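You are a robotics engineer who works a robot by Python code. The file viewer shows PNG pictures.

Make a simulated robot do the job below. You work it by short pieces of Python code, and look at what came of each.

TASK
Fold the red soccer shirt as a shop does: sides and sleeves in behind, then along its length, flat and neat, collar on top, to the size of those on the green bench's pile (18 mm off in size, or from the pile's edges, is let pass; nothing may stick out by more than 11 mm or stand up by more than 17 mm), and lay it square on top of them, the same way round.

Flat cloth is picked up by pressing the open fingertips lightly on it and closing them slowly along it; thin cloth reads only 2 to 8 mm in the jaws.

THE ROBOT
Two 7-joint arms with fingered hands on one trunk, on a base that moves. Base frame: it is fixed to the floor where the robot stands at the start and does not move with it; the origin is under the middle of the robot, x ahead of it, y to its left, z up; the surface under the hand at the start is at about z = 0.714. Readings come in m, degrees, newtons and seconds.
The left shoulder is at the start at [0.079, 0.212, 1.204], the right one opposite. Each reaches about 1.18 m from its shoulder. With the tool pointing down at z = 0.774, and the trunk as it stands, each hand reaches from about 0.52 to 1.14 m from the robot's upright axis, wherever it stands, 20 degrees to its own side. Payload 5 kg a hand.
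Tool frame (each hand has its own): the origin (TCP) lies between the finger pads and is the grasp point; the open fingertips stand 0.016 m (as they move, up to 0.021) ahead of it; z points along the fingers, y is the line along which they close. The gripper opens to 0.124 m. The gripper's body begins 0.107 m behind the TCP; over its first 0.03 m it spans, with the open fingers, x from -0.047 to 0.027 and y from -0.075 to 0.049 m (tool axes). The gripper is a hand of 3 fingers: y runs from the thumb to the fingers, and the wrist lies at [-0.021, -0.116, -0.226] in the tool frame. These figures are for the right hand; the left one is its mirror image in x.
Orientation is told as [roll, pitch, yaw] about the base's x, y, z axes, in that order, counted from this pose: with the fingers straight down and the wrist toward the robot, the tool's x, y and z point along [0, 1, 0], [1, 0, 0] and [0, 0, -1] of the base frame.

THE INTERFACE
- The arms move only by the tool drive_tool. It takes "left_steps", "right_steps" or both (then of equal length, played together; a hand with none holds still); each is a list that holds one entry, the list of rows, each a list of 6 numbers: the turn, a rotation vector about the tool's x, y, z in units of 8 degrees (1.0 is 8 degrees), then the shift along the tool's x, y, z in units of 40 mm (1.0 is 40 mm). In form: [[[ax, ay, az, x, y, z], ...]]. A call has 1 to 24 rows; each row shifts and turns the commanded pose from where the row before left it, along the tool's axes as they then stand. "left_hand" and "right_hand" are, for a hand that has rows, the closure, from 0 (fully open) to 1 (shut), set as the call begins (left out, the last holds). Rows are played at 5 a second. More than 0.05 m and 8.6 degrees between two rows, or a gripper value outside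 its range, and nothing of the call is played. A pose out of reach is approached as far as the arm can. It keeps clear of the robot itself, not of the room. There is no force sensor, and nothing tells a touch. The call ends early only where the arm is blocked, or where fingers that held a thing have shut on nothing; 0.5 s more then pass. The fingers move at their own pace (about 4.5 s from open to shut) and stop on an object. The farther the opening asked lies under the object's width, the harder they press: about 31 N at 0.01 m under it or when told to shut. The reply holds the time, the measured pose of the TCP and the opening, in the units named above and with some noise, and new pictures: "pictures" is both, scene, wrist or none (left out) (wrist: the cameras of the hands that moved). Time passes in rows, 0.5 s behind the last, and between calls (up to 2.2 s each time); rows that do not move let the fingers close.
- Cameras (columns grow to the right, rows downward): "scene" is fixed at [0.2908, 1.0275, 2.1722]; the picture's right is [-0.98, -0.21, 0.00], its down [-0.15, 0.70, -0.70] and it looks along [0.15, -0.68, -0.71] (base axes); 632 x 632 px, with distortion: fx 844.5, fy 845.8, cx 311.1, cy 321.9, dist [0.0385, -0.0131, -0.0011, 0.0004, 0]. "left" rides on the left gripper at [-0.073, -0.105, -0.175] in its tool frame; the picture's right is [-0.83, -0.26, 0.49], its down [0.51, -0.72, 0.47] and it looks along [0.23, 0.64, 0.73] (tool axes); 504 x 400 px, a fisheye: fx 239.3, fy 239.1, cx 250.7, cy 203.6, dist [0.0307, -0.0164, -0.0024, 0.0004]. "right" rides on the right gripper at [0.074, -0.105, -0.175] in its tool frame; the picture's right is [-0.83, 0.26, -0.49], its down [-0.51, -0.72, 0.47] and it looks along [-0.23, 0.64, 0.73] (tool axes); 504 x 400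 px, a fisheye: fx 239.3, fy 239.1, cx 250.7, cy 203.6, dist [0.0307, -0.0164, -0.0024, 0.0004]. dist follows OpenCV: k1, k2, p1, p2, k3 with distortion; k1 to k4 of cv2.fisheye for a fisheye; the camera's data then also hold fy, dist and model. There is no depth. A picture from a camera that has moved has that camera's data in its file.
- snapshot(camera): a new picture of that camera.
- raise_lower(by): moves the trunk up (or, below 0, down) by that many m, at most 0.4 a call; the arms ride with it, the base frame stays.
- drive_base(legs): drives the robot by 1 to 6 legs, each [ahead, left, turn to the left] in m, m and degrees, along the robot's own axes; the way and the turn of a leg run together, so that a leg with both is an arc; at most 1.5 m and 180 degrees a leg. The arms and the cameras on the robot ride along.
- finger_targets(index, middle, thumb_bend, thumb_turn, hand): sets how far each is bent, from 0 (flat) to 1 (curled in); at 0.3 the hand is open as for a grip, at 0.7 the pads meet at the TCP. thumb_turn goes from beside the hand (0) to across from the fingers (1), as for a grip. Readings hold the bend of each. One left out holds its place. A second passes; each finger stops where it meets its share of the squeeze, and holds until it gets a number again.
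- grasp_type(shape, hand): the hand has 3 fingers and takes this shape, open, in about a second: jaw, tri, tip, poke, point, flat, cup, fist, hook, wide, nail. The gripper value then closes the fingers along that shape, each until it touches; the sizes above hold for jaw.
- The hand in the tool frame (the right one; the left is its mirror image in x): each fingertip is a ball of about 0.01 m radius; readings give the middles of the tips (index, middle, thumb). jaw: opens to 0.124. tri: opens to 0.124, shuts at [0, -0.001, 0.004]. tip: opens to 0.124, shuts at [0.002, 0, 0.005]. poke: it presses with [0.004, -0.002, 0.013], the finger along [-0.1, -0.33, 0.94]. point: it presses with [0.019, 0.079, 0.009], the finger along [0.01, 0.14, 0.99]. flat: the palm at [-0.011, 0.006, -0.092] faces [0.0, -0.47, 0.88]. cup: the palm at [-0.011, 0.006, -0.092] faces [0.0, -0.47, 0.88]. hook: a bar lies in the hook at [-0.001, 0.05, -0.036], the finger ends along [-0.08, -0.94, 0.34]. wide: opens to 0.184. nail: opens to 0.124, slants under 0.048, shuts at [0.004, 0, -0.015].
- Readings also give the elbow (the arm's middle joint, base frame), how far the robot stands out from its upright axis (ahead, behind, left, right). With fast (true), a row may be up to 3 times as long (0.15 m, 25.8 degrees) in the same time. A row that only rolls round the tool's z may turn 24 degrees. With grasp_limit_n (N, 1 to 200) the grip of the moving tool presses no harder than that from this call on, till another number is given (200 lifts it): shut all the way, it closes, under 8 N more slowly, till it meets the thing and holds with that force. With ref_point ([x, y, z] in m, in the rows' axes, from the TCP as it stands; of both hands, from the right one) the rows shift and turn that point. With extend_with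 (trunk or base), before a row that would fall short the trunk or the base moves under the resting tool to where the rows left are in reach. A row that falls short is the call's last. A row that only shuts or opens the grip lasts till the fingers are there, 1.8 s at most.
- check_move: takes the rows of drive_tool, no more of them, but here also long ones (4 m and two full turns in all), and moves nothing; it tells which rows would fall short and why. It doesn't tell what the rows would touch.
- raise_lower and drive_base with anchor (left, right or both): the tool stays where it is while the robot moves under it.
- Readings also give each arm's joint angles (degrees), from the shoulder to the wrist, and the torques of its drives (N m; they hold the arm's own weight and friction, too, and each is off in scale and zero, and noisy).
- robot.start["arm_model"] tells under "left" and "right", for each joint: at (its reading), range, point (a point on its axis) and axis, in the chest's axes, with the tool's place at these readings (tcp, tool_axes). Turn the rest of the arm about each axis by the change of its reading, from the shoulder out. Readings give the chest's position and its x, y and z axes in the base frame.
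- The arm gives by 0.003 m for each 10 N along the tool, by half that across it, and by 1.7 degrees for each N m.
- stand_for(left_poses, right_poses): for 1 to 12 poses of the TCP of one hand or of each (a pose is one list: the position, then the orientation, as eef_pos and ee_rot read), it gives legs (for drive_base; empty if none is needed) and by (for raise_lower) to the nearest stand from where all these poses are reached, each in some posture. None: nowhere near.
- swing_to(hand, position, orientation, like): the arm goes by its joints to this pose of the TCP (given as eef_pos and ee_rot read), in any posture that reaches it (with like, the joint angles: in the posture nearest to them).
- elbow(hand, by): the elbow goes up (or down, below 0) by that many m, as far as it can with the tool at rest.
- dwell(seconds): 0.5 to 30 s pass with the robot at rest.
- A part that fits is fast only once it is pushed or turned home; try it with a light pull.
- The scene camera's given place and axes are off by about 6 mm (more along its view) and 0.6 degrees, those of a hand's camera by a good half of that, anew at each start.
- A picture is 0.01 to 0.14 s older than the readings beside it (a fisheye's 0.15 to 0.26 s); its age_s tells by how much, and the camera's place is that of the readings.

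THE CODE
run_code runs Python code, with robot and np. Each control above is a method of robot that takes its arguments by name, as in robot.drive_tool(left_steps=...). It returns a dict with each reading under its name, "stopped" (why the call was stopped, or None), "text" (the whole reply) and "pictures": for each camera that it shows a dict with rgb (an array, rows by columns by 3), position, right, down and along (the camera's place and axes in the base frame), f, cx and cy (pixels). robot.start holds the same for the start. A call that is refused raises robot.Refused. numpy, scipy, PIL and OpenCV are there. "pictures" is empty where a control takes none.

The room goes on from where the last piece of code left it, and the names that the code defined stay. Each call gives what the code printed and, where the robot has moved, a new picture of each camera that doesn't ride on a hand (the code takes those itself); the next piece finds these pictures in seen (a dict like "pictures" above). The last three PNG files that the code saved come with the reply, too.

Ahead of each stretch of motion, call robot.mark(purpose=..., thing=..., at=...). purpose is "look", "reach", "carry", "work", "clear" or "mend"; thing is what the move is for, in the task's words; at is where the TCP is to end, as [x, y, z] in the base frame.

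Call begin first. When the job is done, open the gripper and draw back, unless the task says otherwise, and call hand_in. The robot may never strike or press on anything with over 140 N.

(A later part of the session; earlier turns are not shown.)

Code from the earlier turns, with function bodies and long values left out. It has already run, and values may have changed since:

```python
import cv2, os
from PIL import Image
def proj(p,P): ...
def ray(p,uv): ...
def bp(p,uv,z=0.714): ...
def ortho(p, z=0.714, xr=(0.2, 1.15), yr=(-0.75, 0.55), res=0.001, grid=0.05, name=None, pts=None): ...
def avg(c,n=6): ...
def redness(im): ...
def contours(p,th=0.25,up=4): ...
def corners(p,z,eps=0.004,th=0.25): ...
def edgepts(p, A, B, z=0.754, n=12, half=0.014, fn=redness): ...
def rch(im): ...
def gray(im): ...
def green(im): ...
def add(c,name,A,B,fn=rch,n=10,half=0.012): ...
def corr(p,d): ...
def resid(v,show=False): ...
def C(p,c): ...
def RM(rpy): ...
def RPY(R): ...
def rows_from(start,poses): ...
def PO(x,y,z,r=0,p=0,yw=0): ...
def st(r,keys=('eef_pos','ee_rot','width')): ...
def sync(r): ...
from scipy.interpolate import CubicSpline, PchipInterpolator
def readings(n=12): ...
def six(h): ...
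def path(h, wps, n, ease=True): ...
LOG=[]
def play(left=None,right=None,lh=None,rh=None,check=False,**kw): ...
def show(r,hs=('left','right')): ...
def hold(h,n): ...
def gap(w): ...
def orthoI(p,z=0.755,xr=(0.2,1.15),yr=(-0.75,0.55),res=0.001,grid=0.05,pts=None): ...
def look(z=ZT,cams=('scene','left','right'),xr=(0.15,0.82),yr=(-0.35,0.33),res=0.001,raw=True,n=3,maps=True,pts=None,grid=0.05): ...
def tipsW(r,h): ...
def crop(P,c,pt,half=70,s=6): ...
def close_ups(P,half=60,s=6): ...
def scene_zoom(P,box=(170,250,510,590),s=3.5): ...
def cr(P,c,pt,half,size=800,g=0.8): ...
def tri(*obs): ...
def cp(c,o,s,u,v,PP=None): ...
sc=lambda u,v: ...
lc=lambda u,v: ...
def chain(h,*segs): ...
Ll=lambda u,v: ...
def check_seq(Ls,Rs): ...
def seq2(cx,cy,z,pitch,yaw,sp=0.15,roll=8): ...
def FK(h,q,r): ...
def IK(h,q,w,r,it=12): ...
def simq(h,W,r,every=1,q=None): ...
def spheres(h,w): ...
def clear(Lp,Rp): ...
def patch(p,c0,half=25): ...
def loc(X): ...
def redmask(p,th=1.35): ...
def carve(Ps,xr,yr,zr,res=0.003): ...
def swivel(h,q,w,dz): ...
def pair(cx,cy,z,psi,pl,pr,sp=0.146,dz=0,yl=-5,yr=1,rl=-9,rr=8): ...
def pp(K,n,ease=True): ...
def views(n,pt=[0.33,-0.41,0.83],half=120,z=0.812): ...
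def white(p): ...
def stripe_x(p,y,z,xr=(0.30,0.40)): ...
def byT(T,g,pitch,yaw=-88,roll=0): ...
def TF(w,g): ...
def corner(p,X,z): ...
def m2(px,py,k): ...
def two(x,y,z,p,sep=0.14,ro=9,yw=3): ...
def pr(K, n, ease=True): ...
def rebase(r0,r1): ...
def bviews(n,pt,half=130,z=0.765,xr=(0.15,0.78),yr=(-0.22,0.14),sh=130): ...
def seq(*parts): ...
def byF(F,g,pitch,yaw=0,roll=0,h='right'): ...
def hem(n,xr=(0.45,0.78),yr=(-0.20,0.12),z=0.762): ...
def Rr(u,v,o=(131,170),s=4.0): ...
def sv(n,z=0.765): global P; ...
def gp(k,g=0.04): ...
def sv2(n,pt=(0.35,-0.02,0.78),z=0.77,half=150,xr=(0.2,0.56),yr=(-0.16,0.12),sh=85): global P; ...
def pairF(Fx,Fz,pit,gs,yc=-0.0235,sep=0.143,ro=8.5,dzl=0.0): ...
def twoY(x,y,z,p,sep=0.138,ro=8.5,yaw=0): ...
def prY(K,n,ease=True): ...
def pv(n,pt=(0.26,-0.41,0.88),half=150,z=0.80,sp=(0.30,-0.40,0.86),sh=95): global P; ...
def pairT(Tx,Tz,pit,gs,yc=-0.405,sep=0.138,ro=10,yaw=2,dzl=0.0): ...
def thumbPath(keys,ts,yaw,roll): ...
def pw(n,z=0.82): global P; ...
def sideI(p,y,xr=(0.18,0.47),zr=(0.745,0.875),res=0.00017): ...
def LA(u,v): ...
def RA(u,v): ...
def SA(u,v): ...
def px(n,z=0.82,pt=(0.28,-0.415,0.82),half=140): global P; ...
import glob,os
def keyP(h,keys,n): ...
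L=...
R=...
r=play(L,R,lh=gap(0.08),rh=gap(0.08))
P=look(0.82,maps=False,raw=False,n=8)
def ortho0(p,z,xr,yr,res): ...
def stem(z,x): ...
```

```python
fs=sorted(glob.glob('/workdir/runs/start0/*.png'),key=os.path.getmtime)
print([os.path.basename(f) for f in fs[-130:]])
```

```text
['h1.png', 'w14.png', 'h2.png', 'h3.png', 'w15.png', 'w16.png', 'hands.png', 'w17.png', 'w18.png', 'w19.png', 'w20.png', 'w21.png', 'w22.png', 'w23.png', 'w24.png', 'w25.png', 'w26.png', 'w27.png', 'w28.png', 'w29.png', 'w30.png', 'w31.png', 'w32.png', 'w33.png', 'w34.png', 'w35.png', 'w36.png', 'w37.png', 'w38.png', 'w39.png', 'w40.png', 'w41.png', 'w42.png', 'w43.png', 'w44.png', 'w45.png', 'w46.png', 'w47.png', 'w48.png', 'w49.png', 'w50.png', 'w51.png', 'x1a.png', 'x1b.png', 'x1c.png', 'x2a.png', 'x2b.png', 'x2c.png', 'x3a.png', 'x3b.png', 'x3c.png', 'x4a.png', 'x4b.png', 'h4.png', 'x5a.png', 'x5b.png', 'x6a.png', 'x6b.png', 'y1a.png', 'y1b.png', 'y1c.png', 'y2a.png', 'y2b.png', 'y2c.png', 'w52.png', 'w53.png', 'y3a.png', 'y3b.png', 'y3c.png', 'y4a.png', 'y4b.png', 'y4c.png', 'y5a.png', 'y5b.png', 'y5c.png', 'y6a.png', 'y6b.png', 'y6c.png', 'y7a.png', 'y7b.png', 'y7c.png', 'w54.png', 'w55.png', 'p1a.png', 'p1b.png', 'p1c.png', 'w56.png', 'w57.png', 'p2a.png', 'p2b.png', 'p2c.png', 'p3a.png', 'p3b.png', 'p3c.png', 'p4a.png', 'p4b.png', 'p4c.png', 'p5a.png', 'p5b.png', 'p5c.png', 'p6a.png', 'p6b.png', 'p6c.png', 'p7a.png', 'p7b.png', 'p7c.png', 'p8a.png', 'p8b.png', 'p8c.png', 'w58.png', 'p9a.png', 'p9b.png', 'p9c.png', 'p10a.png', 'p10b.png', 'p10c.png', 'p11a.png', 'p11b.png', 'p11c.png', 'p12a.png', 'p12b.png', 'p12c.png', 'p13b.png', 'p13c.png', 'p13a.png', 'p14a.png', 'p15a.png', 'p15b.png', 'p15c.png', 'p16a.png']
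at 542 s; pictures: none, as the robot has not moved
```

View /workdir/runs/start0/y7c.png

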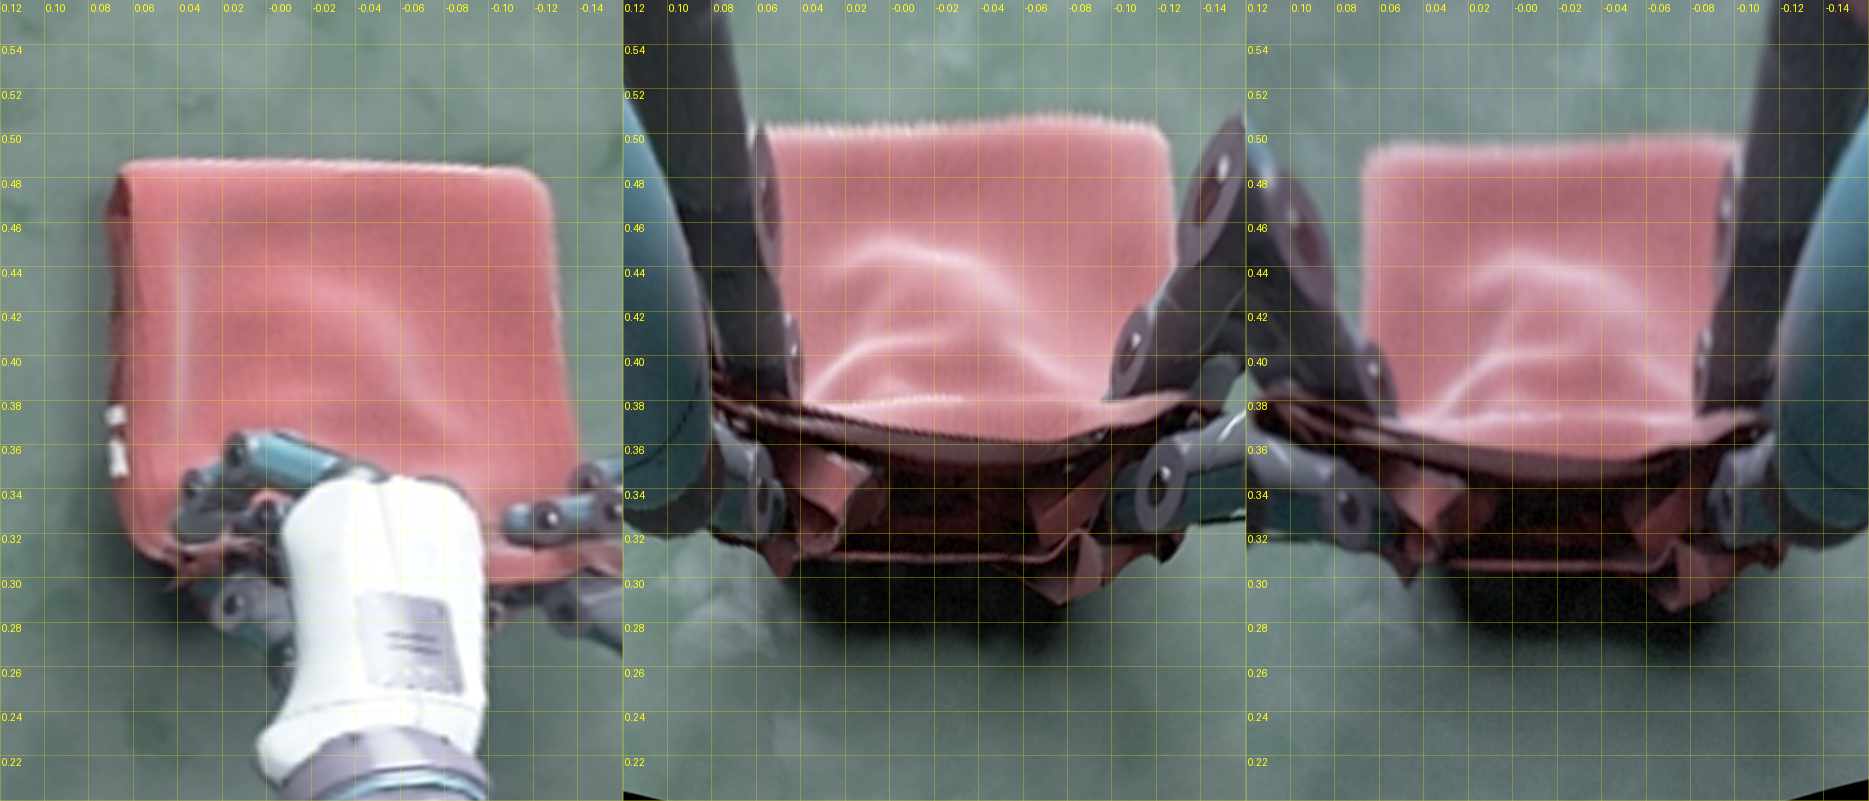

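View /workdir/runs/start0/w58.png

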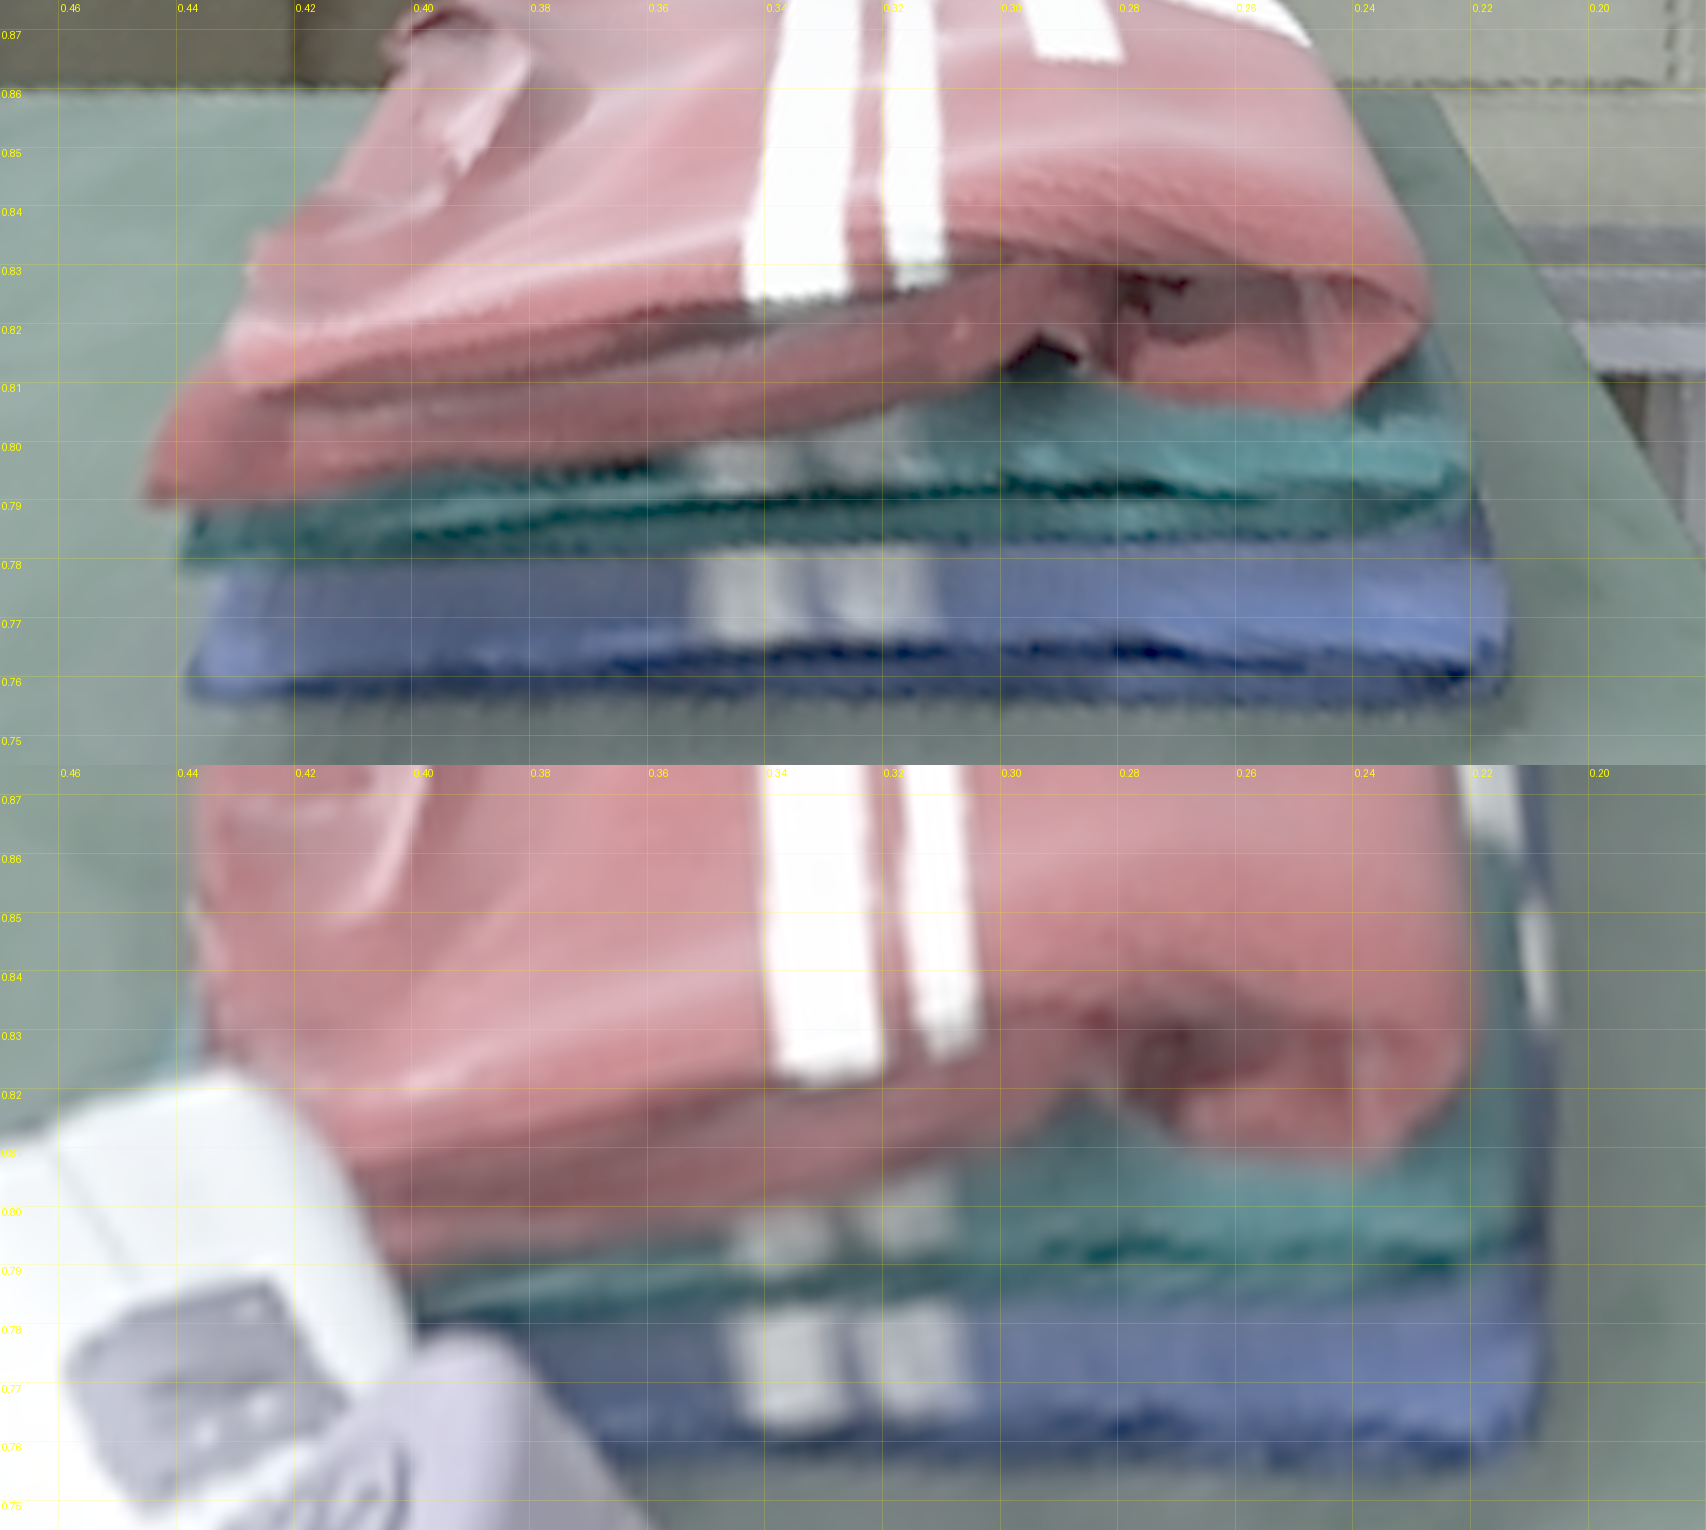

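View /workdir/runs/start0/p8a.png

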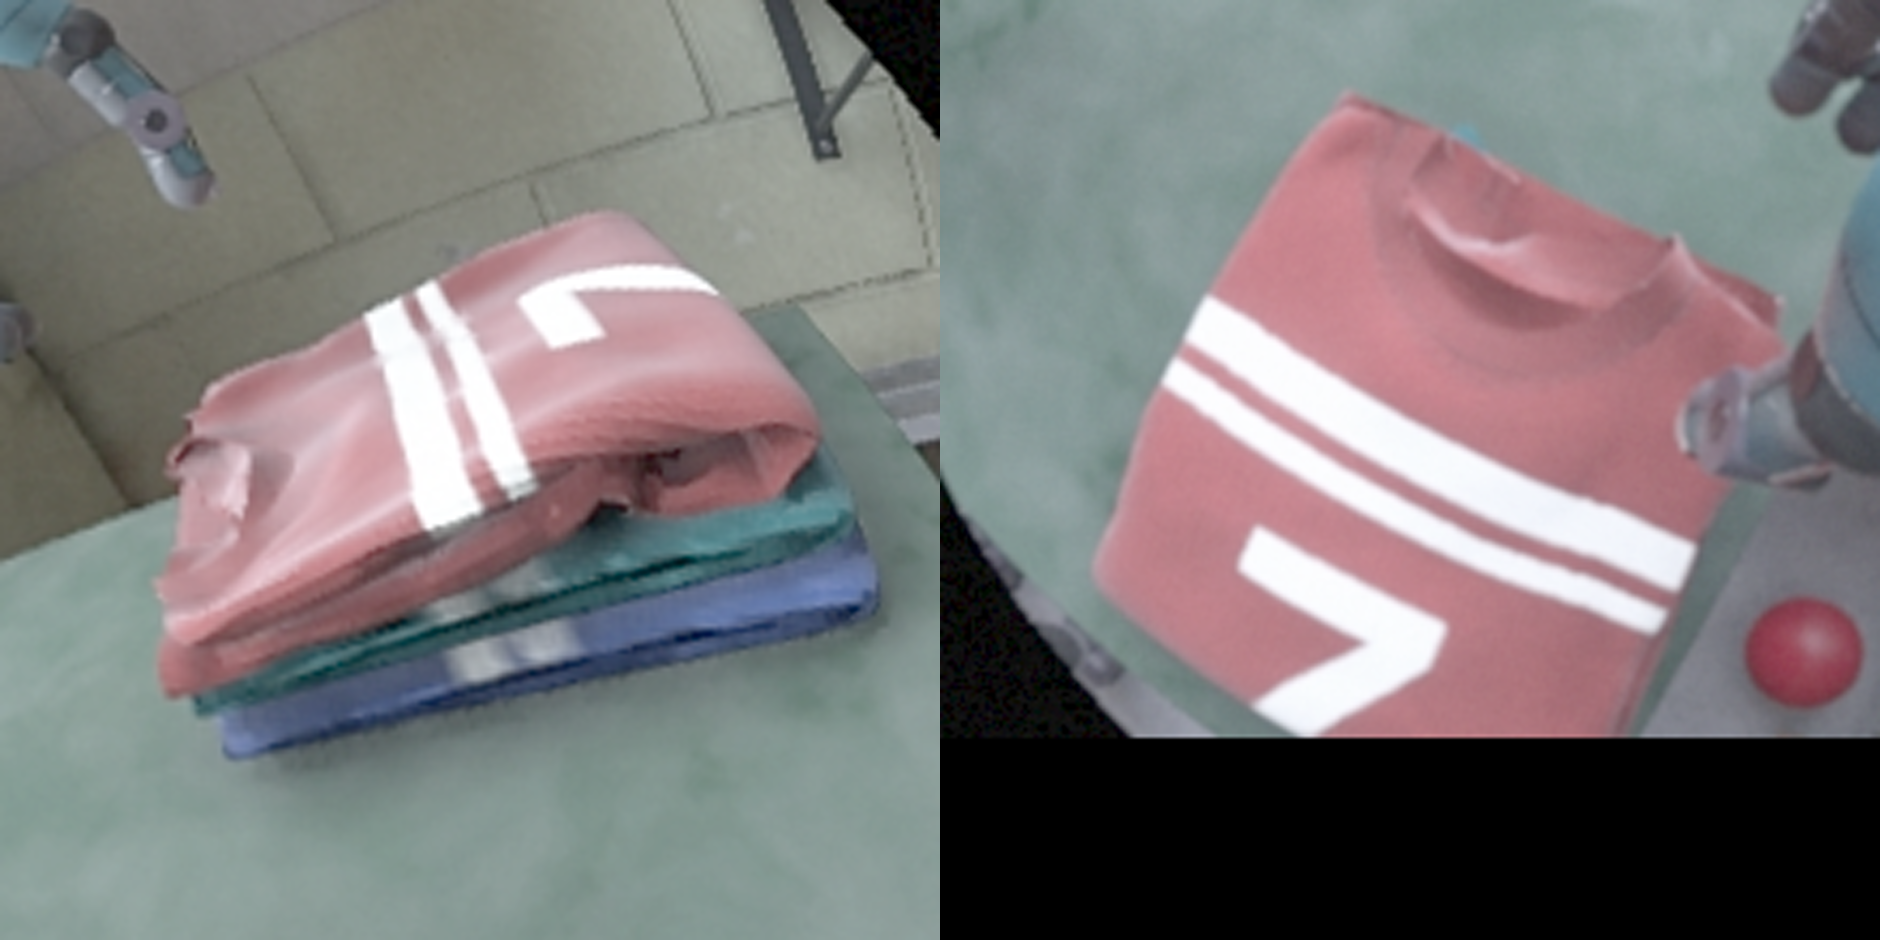

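View /workdir/runs/start0/p8c.png

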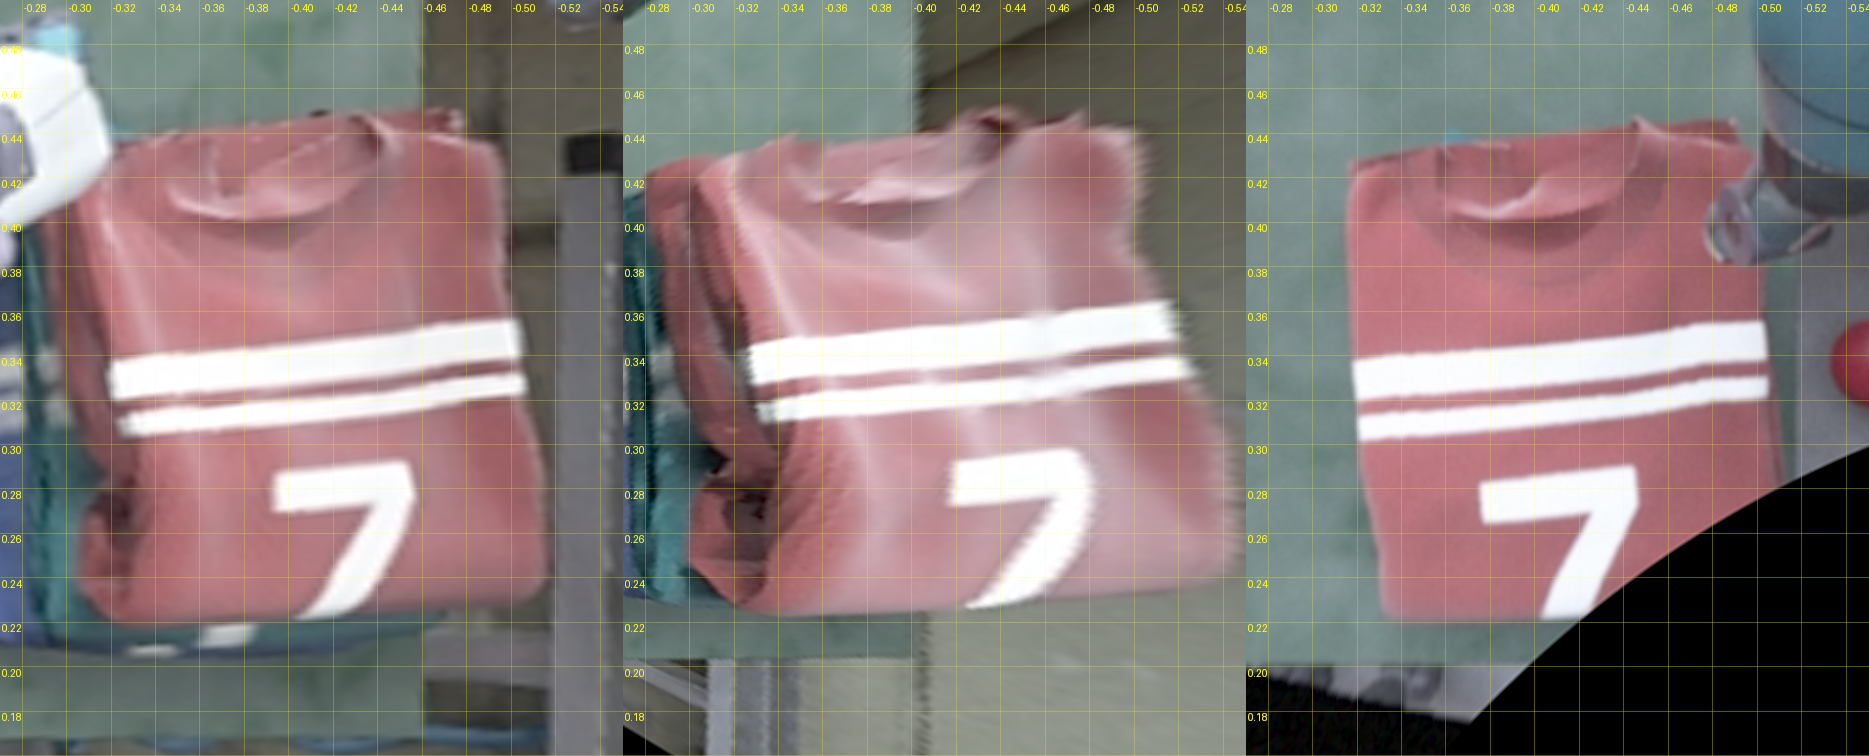

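```python
G=0.08
TL0=TF(six('left'),G)[0]; TR0=TF(six('right'),G)[0]; print(TL0,TR0)
kL=[(0,*TL0,4,-11),(7,0.350,-0.343,0.862,-5,-12),(10,0.376,-0.343,0.835,-7,-12),(13,0.378,-0.343,0.8155,-7,-12),(14,0.380,-0.3425,0.815,-7,-12),(23,0.413,-0.335,0.813,-7,-12)]
kR=[(0,*TR0,5,11),(7,0.355,-0.470,0.865,-4,12),(10,0.381,-0.468,0.838,-6,12),(13,0.383,-0.468,0.817,-6,12),(14,0.385,-0.4685,0.8165,-6,12),(23,0.417,-0.473,0.8145,-6,12)]
ts=np.arange(1,24)
L=thumbPath(kL,ts,-1,0); R=thumbPath(kR,ts,5,0)
play(L,R,check=True); print(np.array(clear(L,R)))
print(simq('left',L,r,5)); print(simq('right',R,r,5))
print(TF(L[-1],G),TF(R[-1],G))
```

```text
[ 0.2043 -0.3429  0.8896] [ 0.2085 -0.4807  0.8905]
left_steps max step 0.028 1.7
right_steps max step 0.028 1.7
['every row is in reach']
[0.021 0.021 0.021 0.021 0.021 0.021 0.02  0.02  0.019 0.019 0.019 0.019 0.019 0.02  0.021 0.022 0.023 0.025 0.026 0.027 0.029 0.03  0.032]
left [  0.283  -0.343   0.89  -11.234   2.342  -1.   ] q [ 78.  -1. -88. 102.  24. -94. 100.] e 0.0 elb [0.23 0.16 1.07] wr [ 0.18 -0.28  1.11]
left [  0.387  -0.343   0.875 -11.974  -4.093  -1.   ] q [ 81.  -0. -89.  92.  20. -83.  97.] e 0.0 elb [0.24 0.17 1.08] wr [ 0.26 -0.27  1.08]
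left [  0.426  -0.343   0.837 -12.     -7.     -1.   ] q [ 80.  -1. -91.  86.  16. -76.  97.] e 0.0 elb [0.24 0.17 1.07] wr [ 0.29 -0.27  1.04]
left [  0.435  -0.341   0.824 -12.     -7.     -1.   ] q [ 79.  -1. -91.  84.  15. -75.  96.] e 0.0 elb [0.24 0.17 1.07] wr [ 0.29 -0.27  1.02]
left [  0.453  -0.337   0.823 -12.     -7.     -1.   ] q [ 80.  -1. -91.  82.  16. -73.  95.] e 0.0 elb [0.24 0.17 1.07] wr [ 0.31 -0.27  1.02]
left [  0.463  -0.335   0.823 -12.     -7.     -1.   ] q [ 80.  -1. -90.  81.  16. -72.  95.] e 0.0 elb [0.24 0.17 1.08] wr [ 0.32 -0.26  1.02]
[ 80.0324  -0.6903 -90.4165  80.7877  16.3973 -71.6872  94.79  ]
right [ 0.287 -0.475  0.891 11.234  3.342  5.   ] q [ 63.  94. -73. 118.  71. -28.  31.] e 0.0 elb [-0.17 -0.69  1.32] wr [ 0.19 -0.55  1.11]
right [ 0.392 -0.467  0.877 11.974 -3.093  5.   ] q [ 65.  84. -71. 107.  70. -26.  29.] e 0.0 elb [-0.11 -0.68  1.26] wr [ 0.27 -0.55  1.09]
right [ 0.432 -0.464  0.838 12.    -6.     5.   ] q [ 64.  78. -71. 101.  66. -22.  29.] e 0.0 elb [-0.08 -0.67  1.23] wr [ 0.3  -0.54  1.04]
right [ 0.44  -0.466  0.825 12.    -6.     5.   ] q [ 64.  77. -72.  99.  67. -22.  28.] e 0.0 elb [-0.07 -0.67  1.22] wr [ 0.31 -0.55  1.03]
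right [ 0.457 -0.468  0.824 12.    -6.     5.   ] q [ 65.  75. -72.  96.  70. -22.  25.] e 0.0 elb [-0.06 -0.67  1.21] wr [ 0.33 -0.55  1.03]
right [ 0.467 -0.469  0.824 12.    -6.     5.   ] q [ 66.  74. -72.  94.  71. -23.  23.] e 0.0 elb [-0.05 -0.66  1.21] wr [ 0.34 -0.55  1.03]
[ 66.067   73.8068 -71.93    94.4771  71.4079 -22.8007  23.2049]
(array([ 0.413, -0.335,  0.813]), array([ 0.5128, -0.334 ,  0.8236])) (array([ 0.417 , -0.473 ,  0.8145]), array([ 0.5161, -0.4612,  0.8246]))
at 542 s; pictures: scene
```

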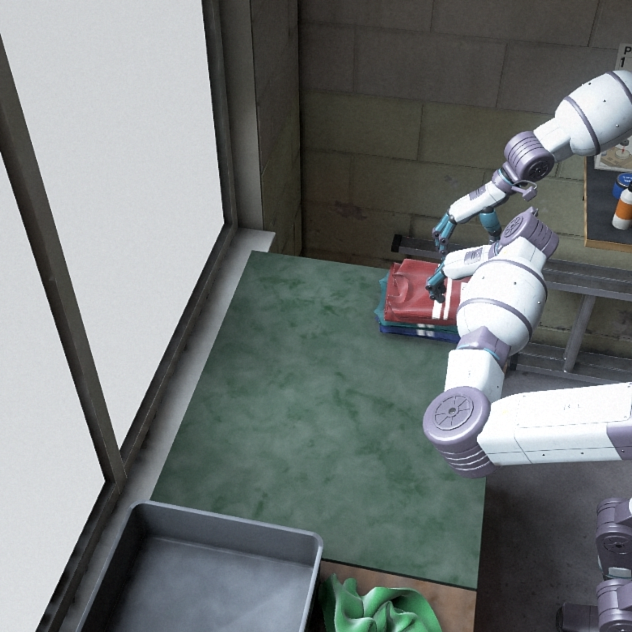

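```python
print(six('left'), six('right'), LOG[-1]['clock'])
assert abs(six('left')[0]-0.255)<1e-3
robot.mark(purpose='reach',thing='shoulders of the red shirt',at=[float(v) for v in L[12,:3]])
r=play(L[:13],R[:13])
robot.mark(purpose='work',thing='collar of the red shirt, drawn forward to the pile\'s edge',at=[float(v) for v in L[-1,:3]])
r=play(L[13:],R[13:]); show(r)
px(17,pt=(0.38,-0.405,0.82))
```

```text
[  0.255  -0.343   0.89  -11.      4.     -1.   ] [ 0.259 -0.477  0.89  11.     5.     5.   ] 541.6
t 547.7 None
left cmd [ 0.4627 -0.335   0.823 ] [-12.  -7.  -1.] | is [0.4623, -0.3357, 0.8264] [-12.2, -6.8, -0.8] w 0.079
   tips [[-0.008, 0.0505, 0.0044], [0.0161, 0.0491, 0.005], [-0.0007, -0.0506, 0.0041]] bend [0.44, 0.44, 0.44, 0.99]
   q [80.3, -0.7, -90.2, 81.1, 16.8, -71.9, 94.9] tau [30.26, -7.68, 17.43, 5.63, -1.29, 0.18, 0.19] elb [0.2399, 0.1671, 1.077]
right cmd [ 0.4667 -0.4695  0.8237] [12. -6.  5.] | is [0.4669, -0.469, 0.8248] [12.2, -5.7, 4.9] w 0.0848
   tips [[0.0092, 0.0502, 0.0047], [-0.0164, 0.0503, 0.0049], [0.0003, -0.0514, 0.0038]] bend [0.44, 0.44, 0.42, 0.99]
   q [64.8, 73.7, -70.0, 94.5, 72.0, -23.7, 22.5] tau [24.32, 24.1, 17.18, 2.84, -0.02, 1.46, 0.06] elb [-0.0541, -0.6619, 1.203]
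left origin 227 159 scale 3.2857142857142856
right origin -5 167 scale 3.2857142857142856
scene origin 363 226 scale 7.0
left [[0.5126, -0.3452, 0.8298], [0.5122, -0.3217, 0.824], [0.4125, -0.3366, 0.8166]] [ 0.3342 -0.3653  0.9985]
right [[0.5161, -0.4548, 0.8271], [0.5189, -0.4796, 0.8216], [0.4162, -0.4722, 0.8161]] [ 0.3432 -0.4468  0.9989]
at 548 s; pictures: scene, p17a.png, p17b.png, p17c.png
```

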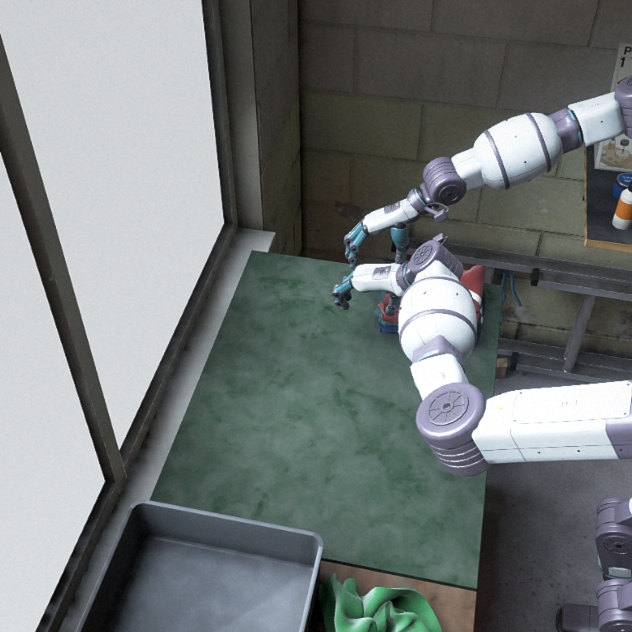

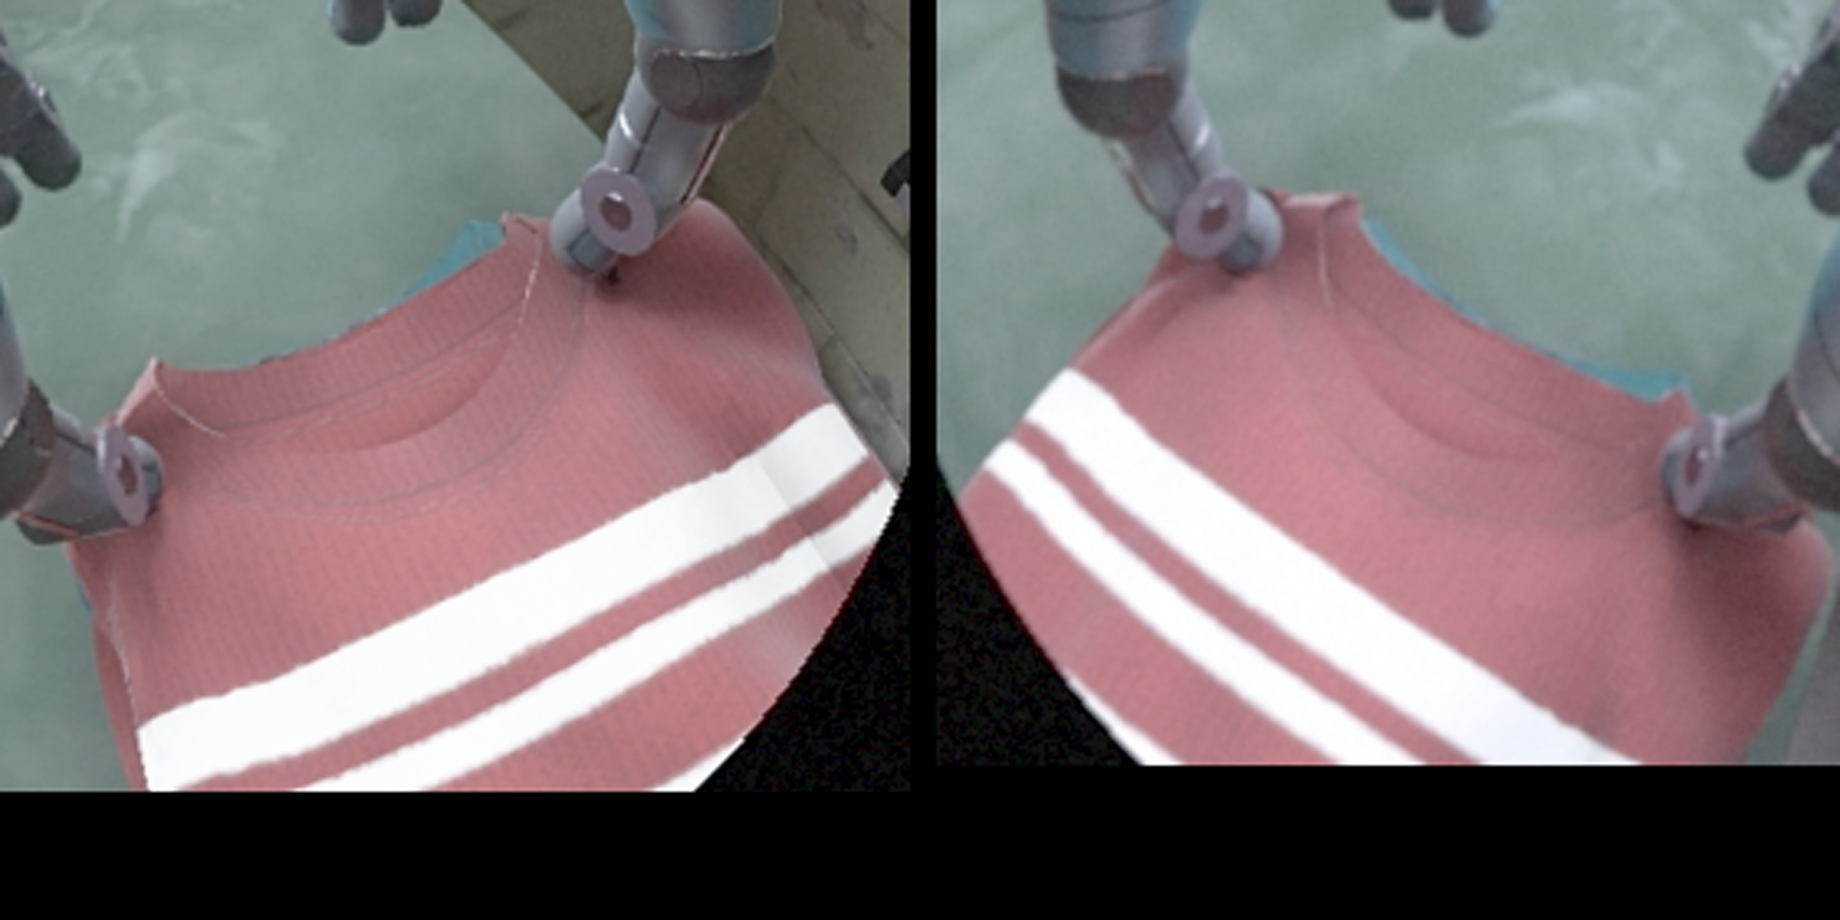

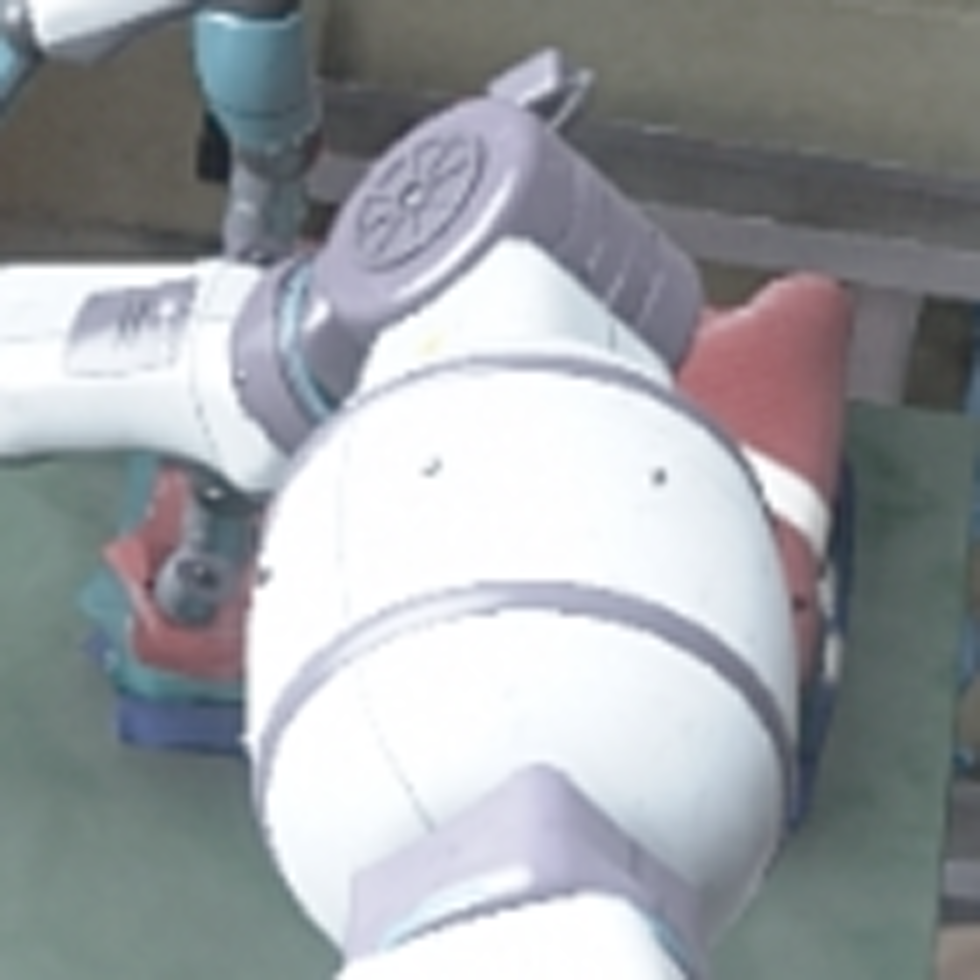

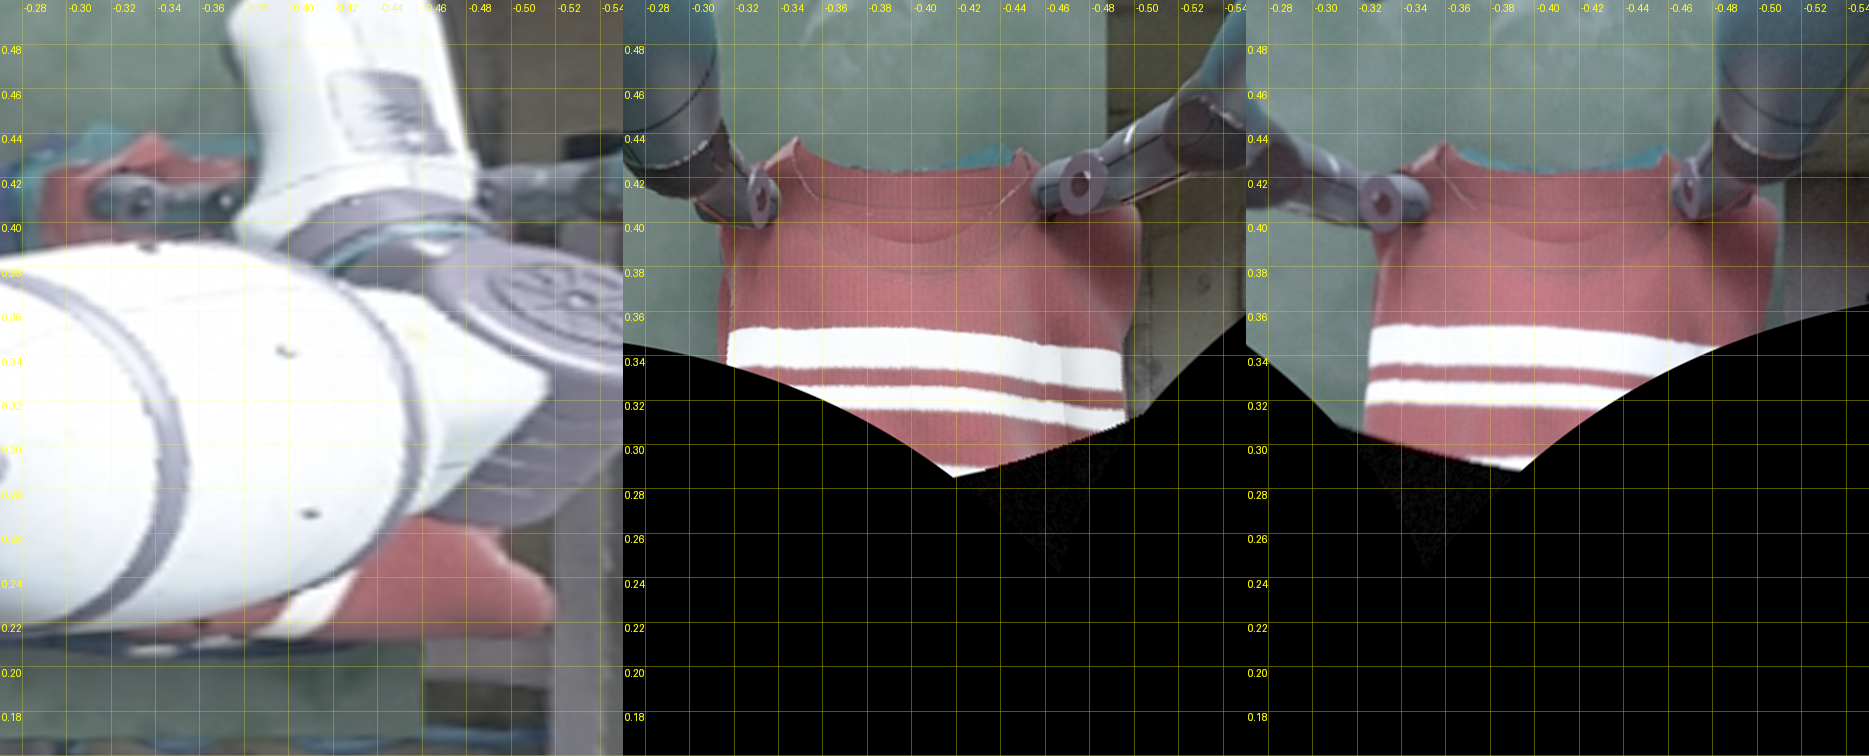

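```python
kL=[(0,0.413,-0.335,0.813,-7,-12),(5,0.4165,-0.335,0.8128,-7,-12)]
kR=[(0,0.417,-0.473,0.8145,-6,12),(5,0.430,-0.4725,0.8125,-6,12)]
ts=np.arange(1,6)
L=thumbPath(kL,ts,-1,0); R=thumbPath(kR,ts,5,0)
robot.mark(purpose='work',thing='right shoulder of the red shirt',at=[float(v) for v in R[-1,:3]])
r=play(L,R); show(r)
px(18,pt=(0.38,-0.405,0.82))
```

```text
t 549.1 None
left cmd [ 0.4662 -0.335   0.8228] [-12.  -7.  -1.] | is [0.465, -0.3357, 0.8263] [-12.2, -6.8, -0.9] w 0.0794
   tips [[-0.008, 0.0505, 0.0044], [0.0161, 0.0491, 0.005], [-0.0007, -0.0506, 0.0041]] bend [0.44, 0.44, 0.44, 0.99]
   q [80.4, -0.8, -90.1, 80.6, 16.9, -71.6, 94.6] tau [30.4, -6.72, 17.21, 5.96, -1.34, 0.28, 0.21] elb [0.2399, 0.1671, 1.077]
right cmd [ 0.4797 -0.469   0.8217] [12. -6.  5.] | is [0.4793, -0.4694, 0.8229] [12.2, -5.6, 4.9] w 0.0794
   tips [[0.0092, 0.0502, 0.0047], [-0.0164, 0.0503, 0.0049], [-0.0001, -0.0509, 0.0035]] bend [0.44, 0.44, 0.45, 0.99]
   q [65.4, 72.3, -69.8, 92.5, 73.5, -24.4, 20.6] tau [24.27, 23.23, 17.46, 3.61, -0.19, 1.58, 0.07] elb [-0.045, -0.6579, 1.196]
left origin 229 162 scale 3.2857142857142856
right origin -14 180 scale 3.2857142857142856
scene origin 363 226 scale 7.0
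left [[0.5153, -0.3452, 0.8297], [0.515, -0.3218, 0.8239], [0.4152, -0.3365, 0.8165]] [ 0.3369 -0.3653  0.9985]
right [[0.5285, -0.4552, 0.8252], [0.5313, -0.48, 0.8196], [0.4291, -0.4731, 0.8145]] [ 0.3556 -0.4473  0.9972]
at 549 s; pictures: scene, p18a.png, p18b.png, p18c.png
```

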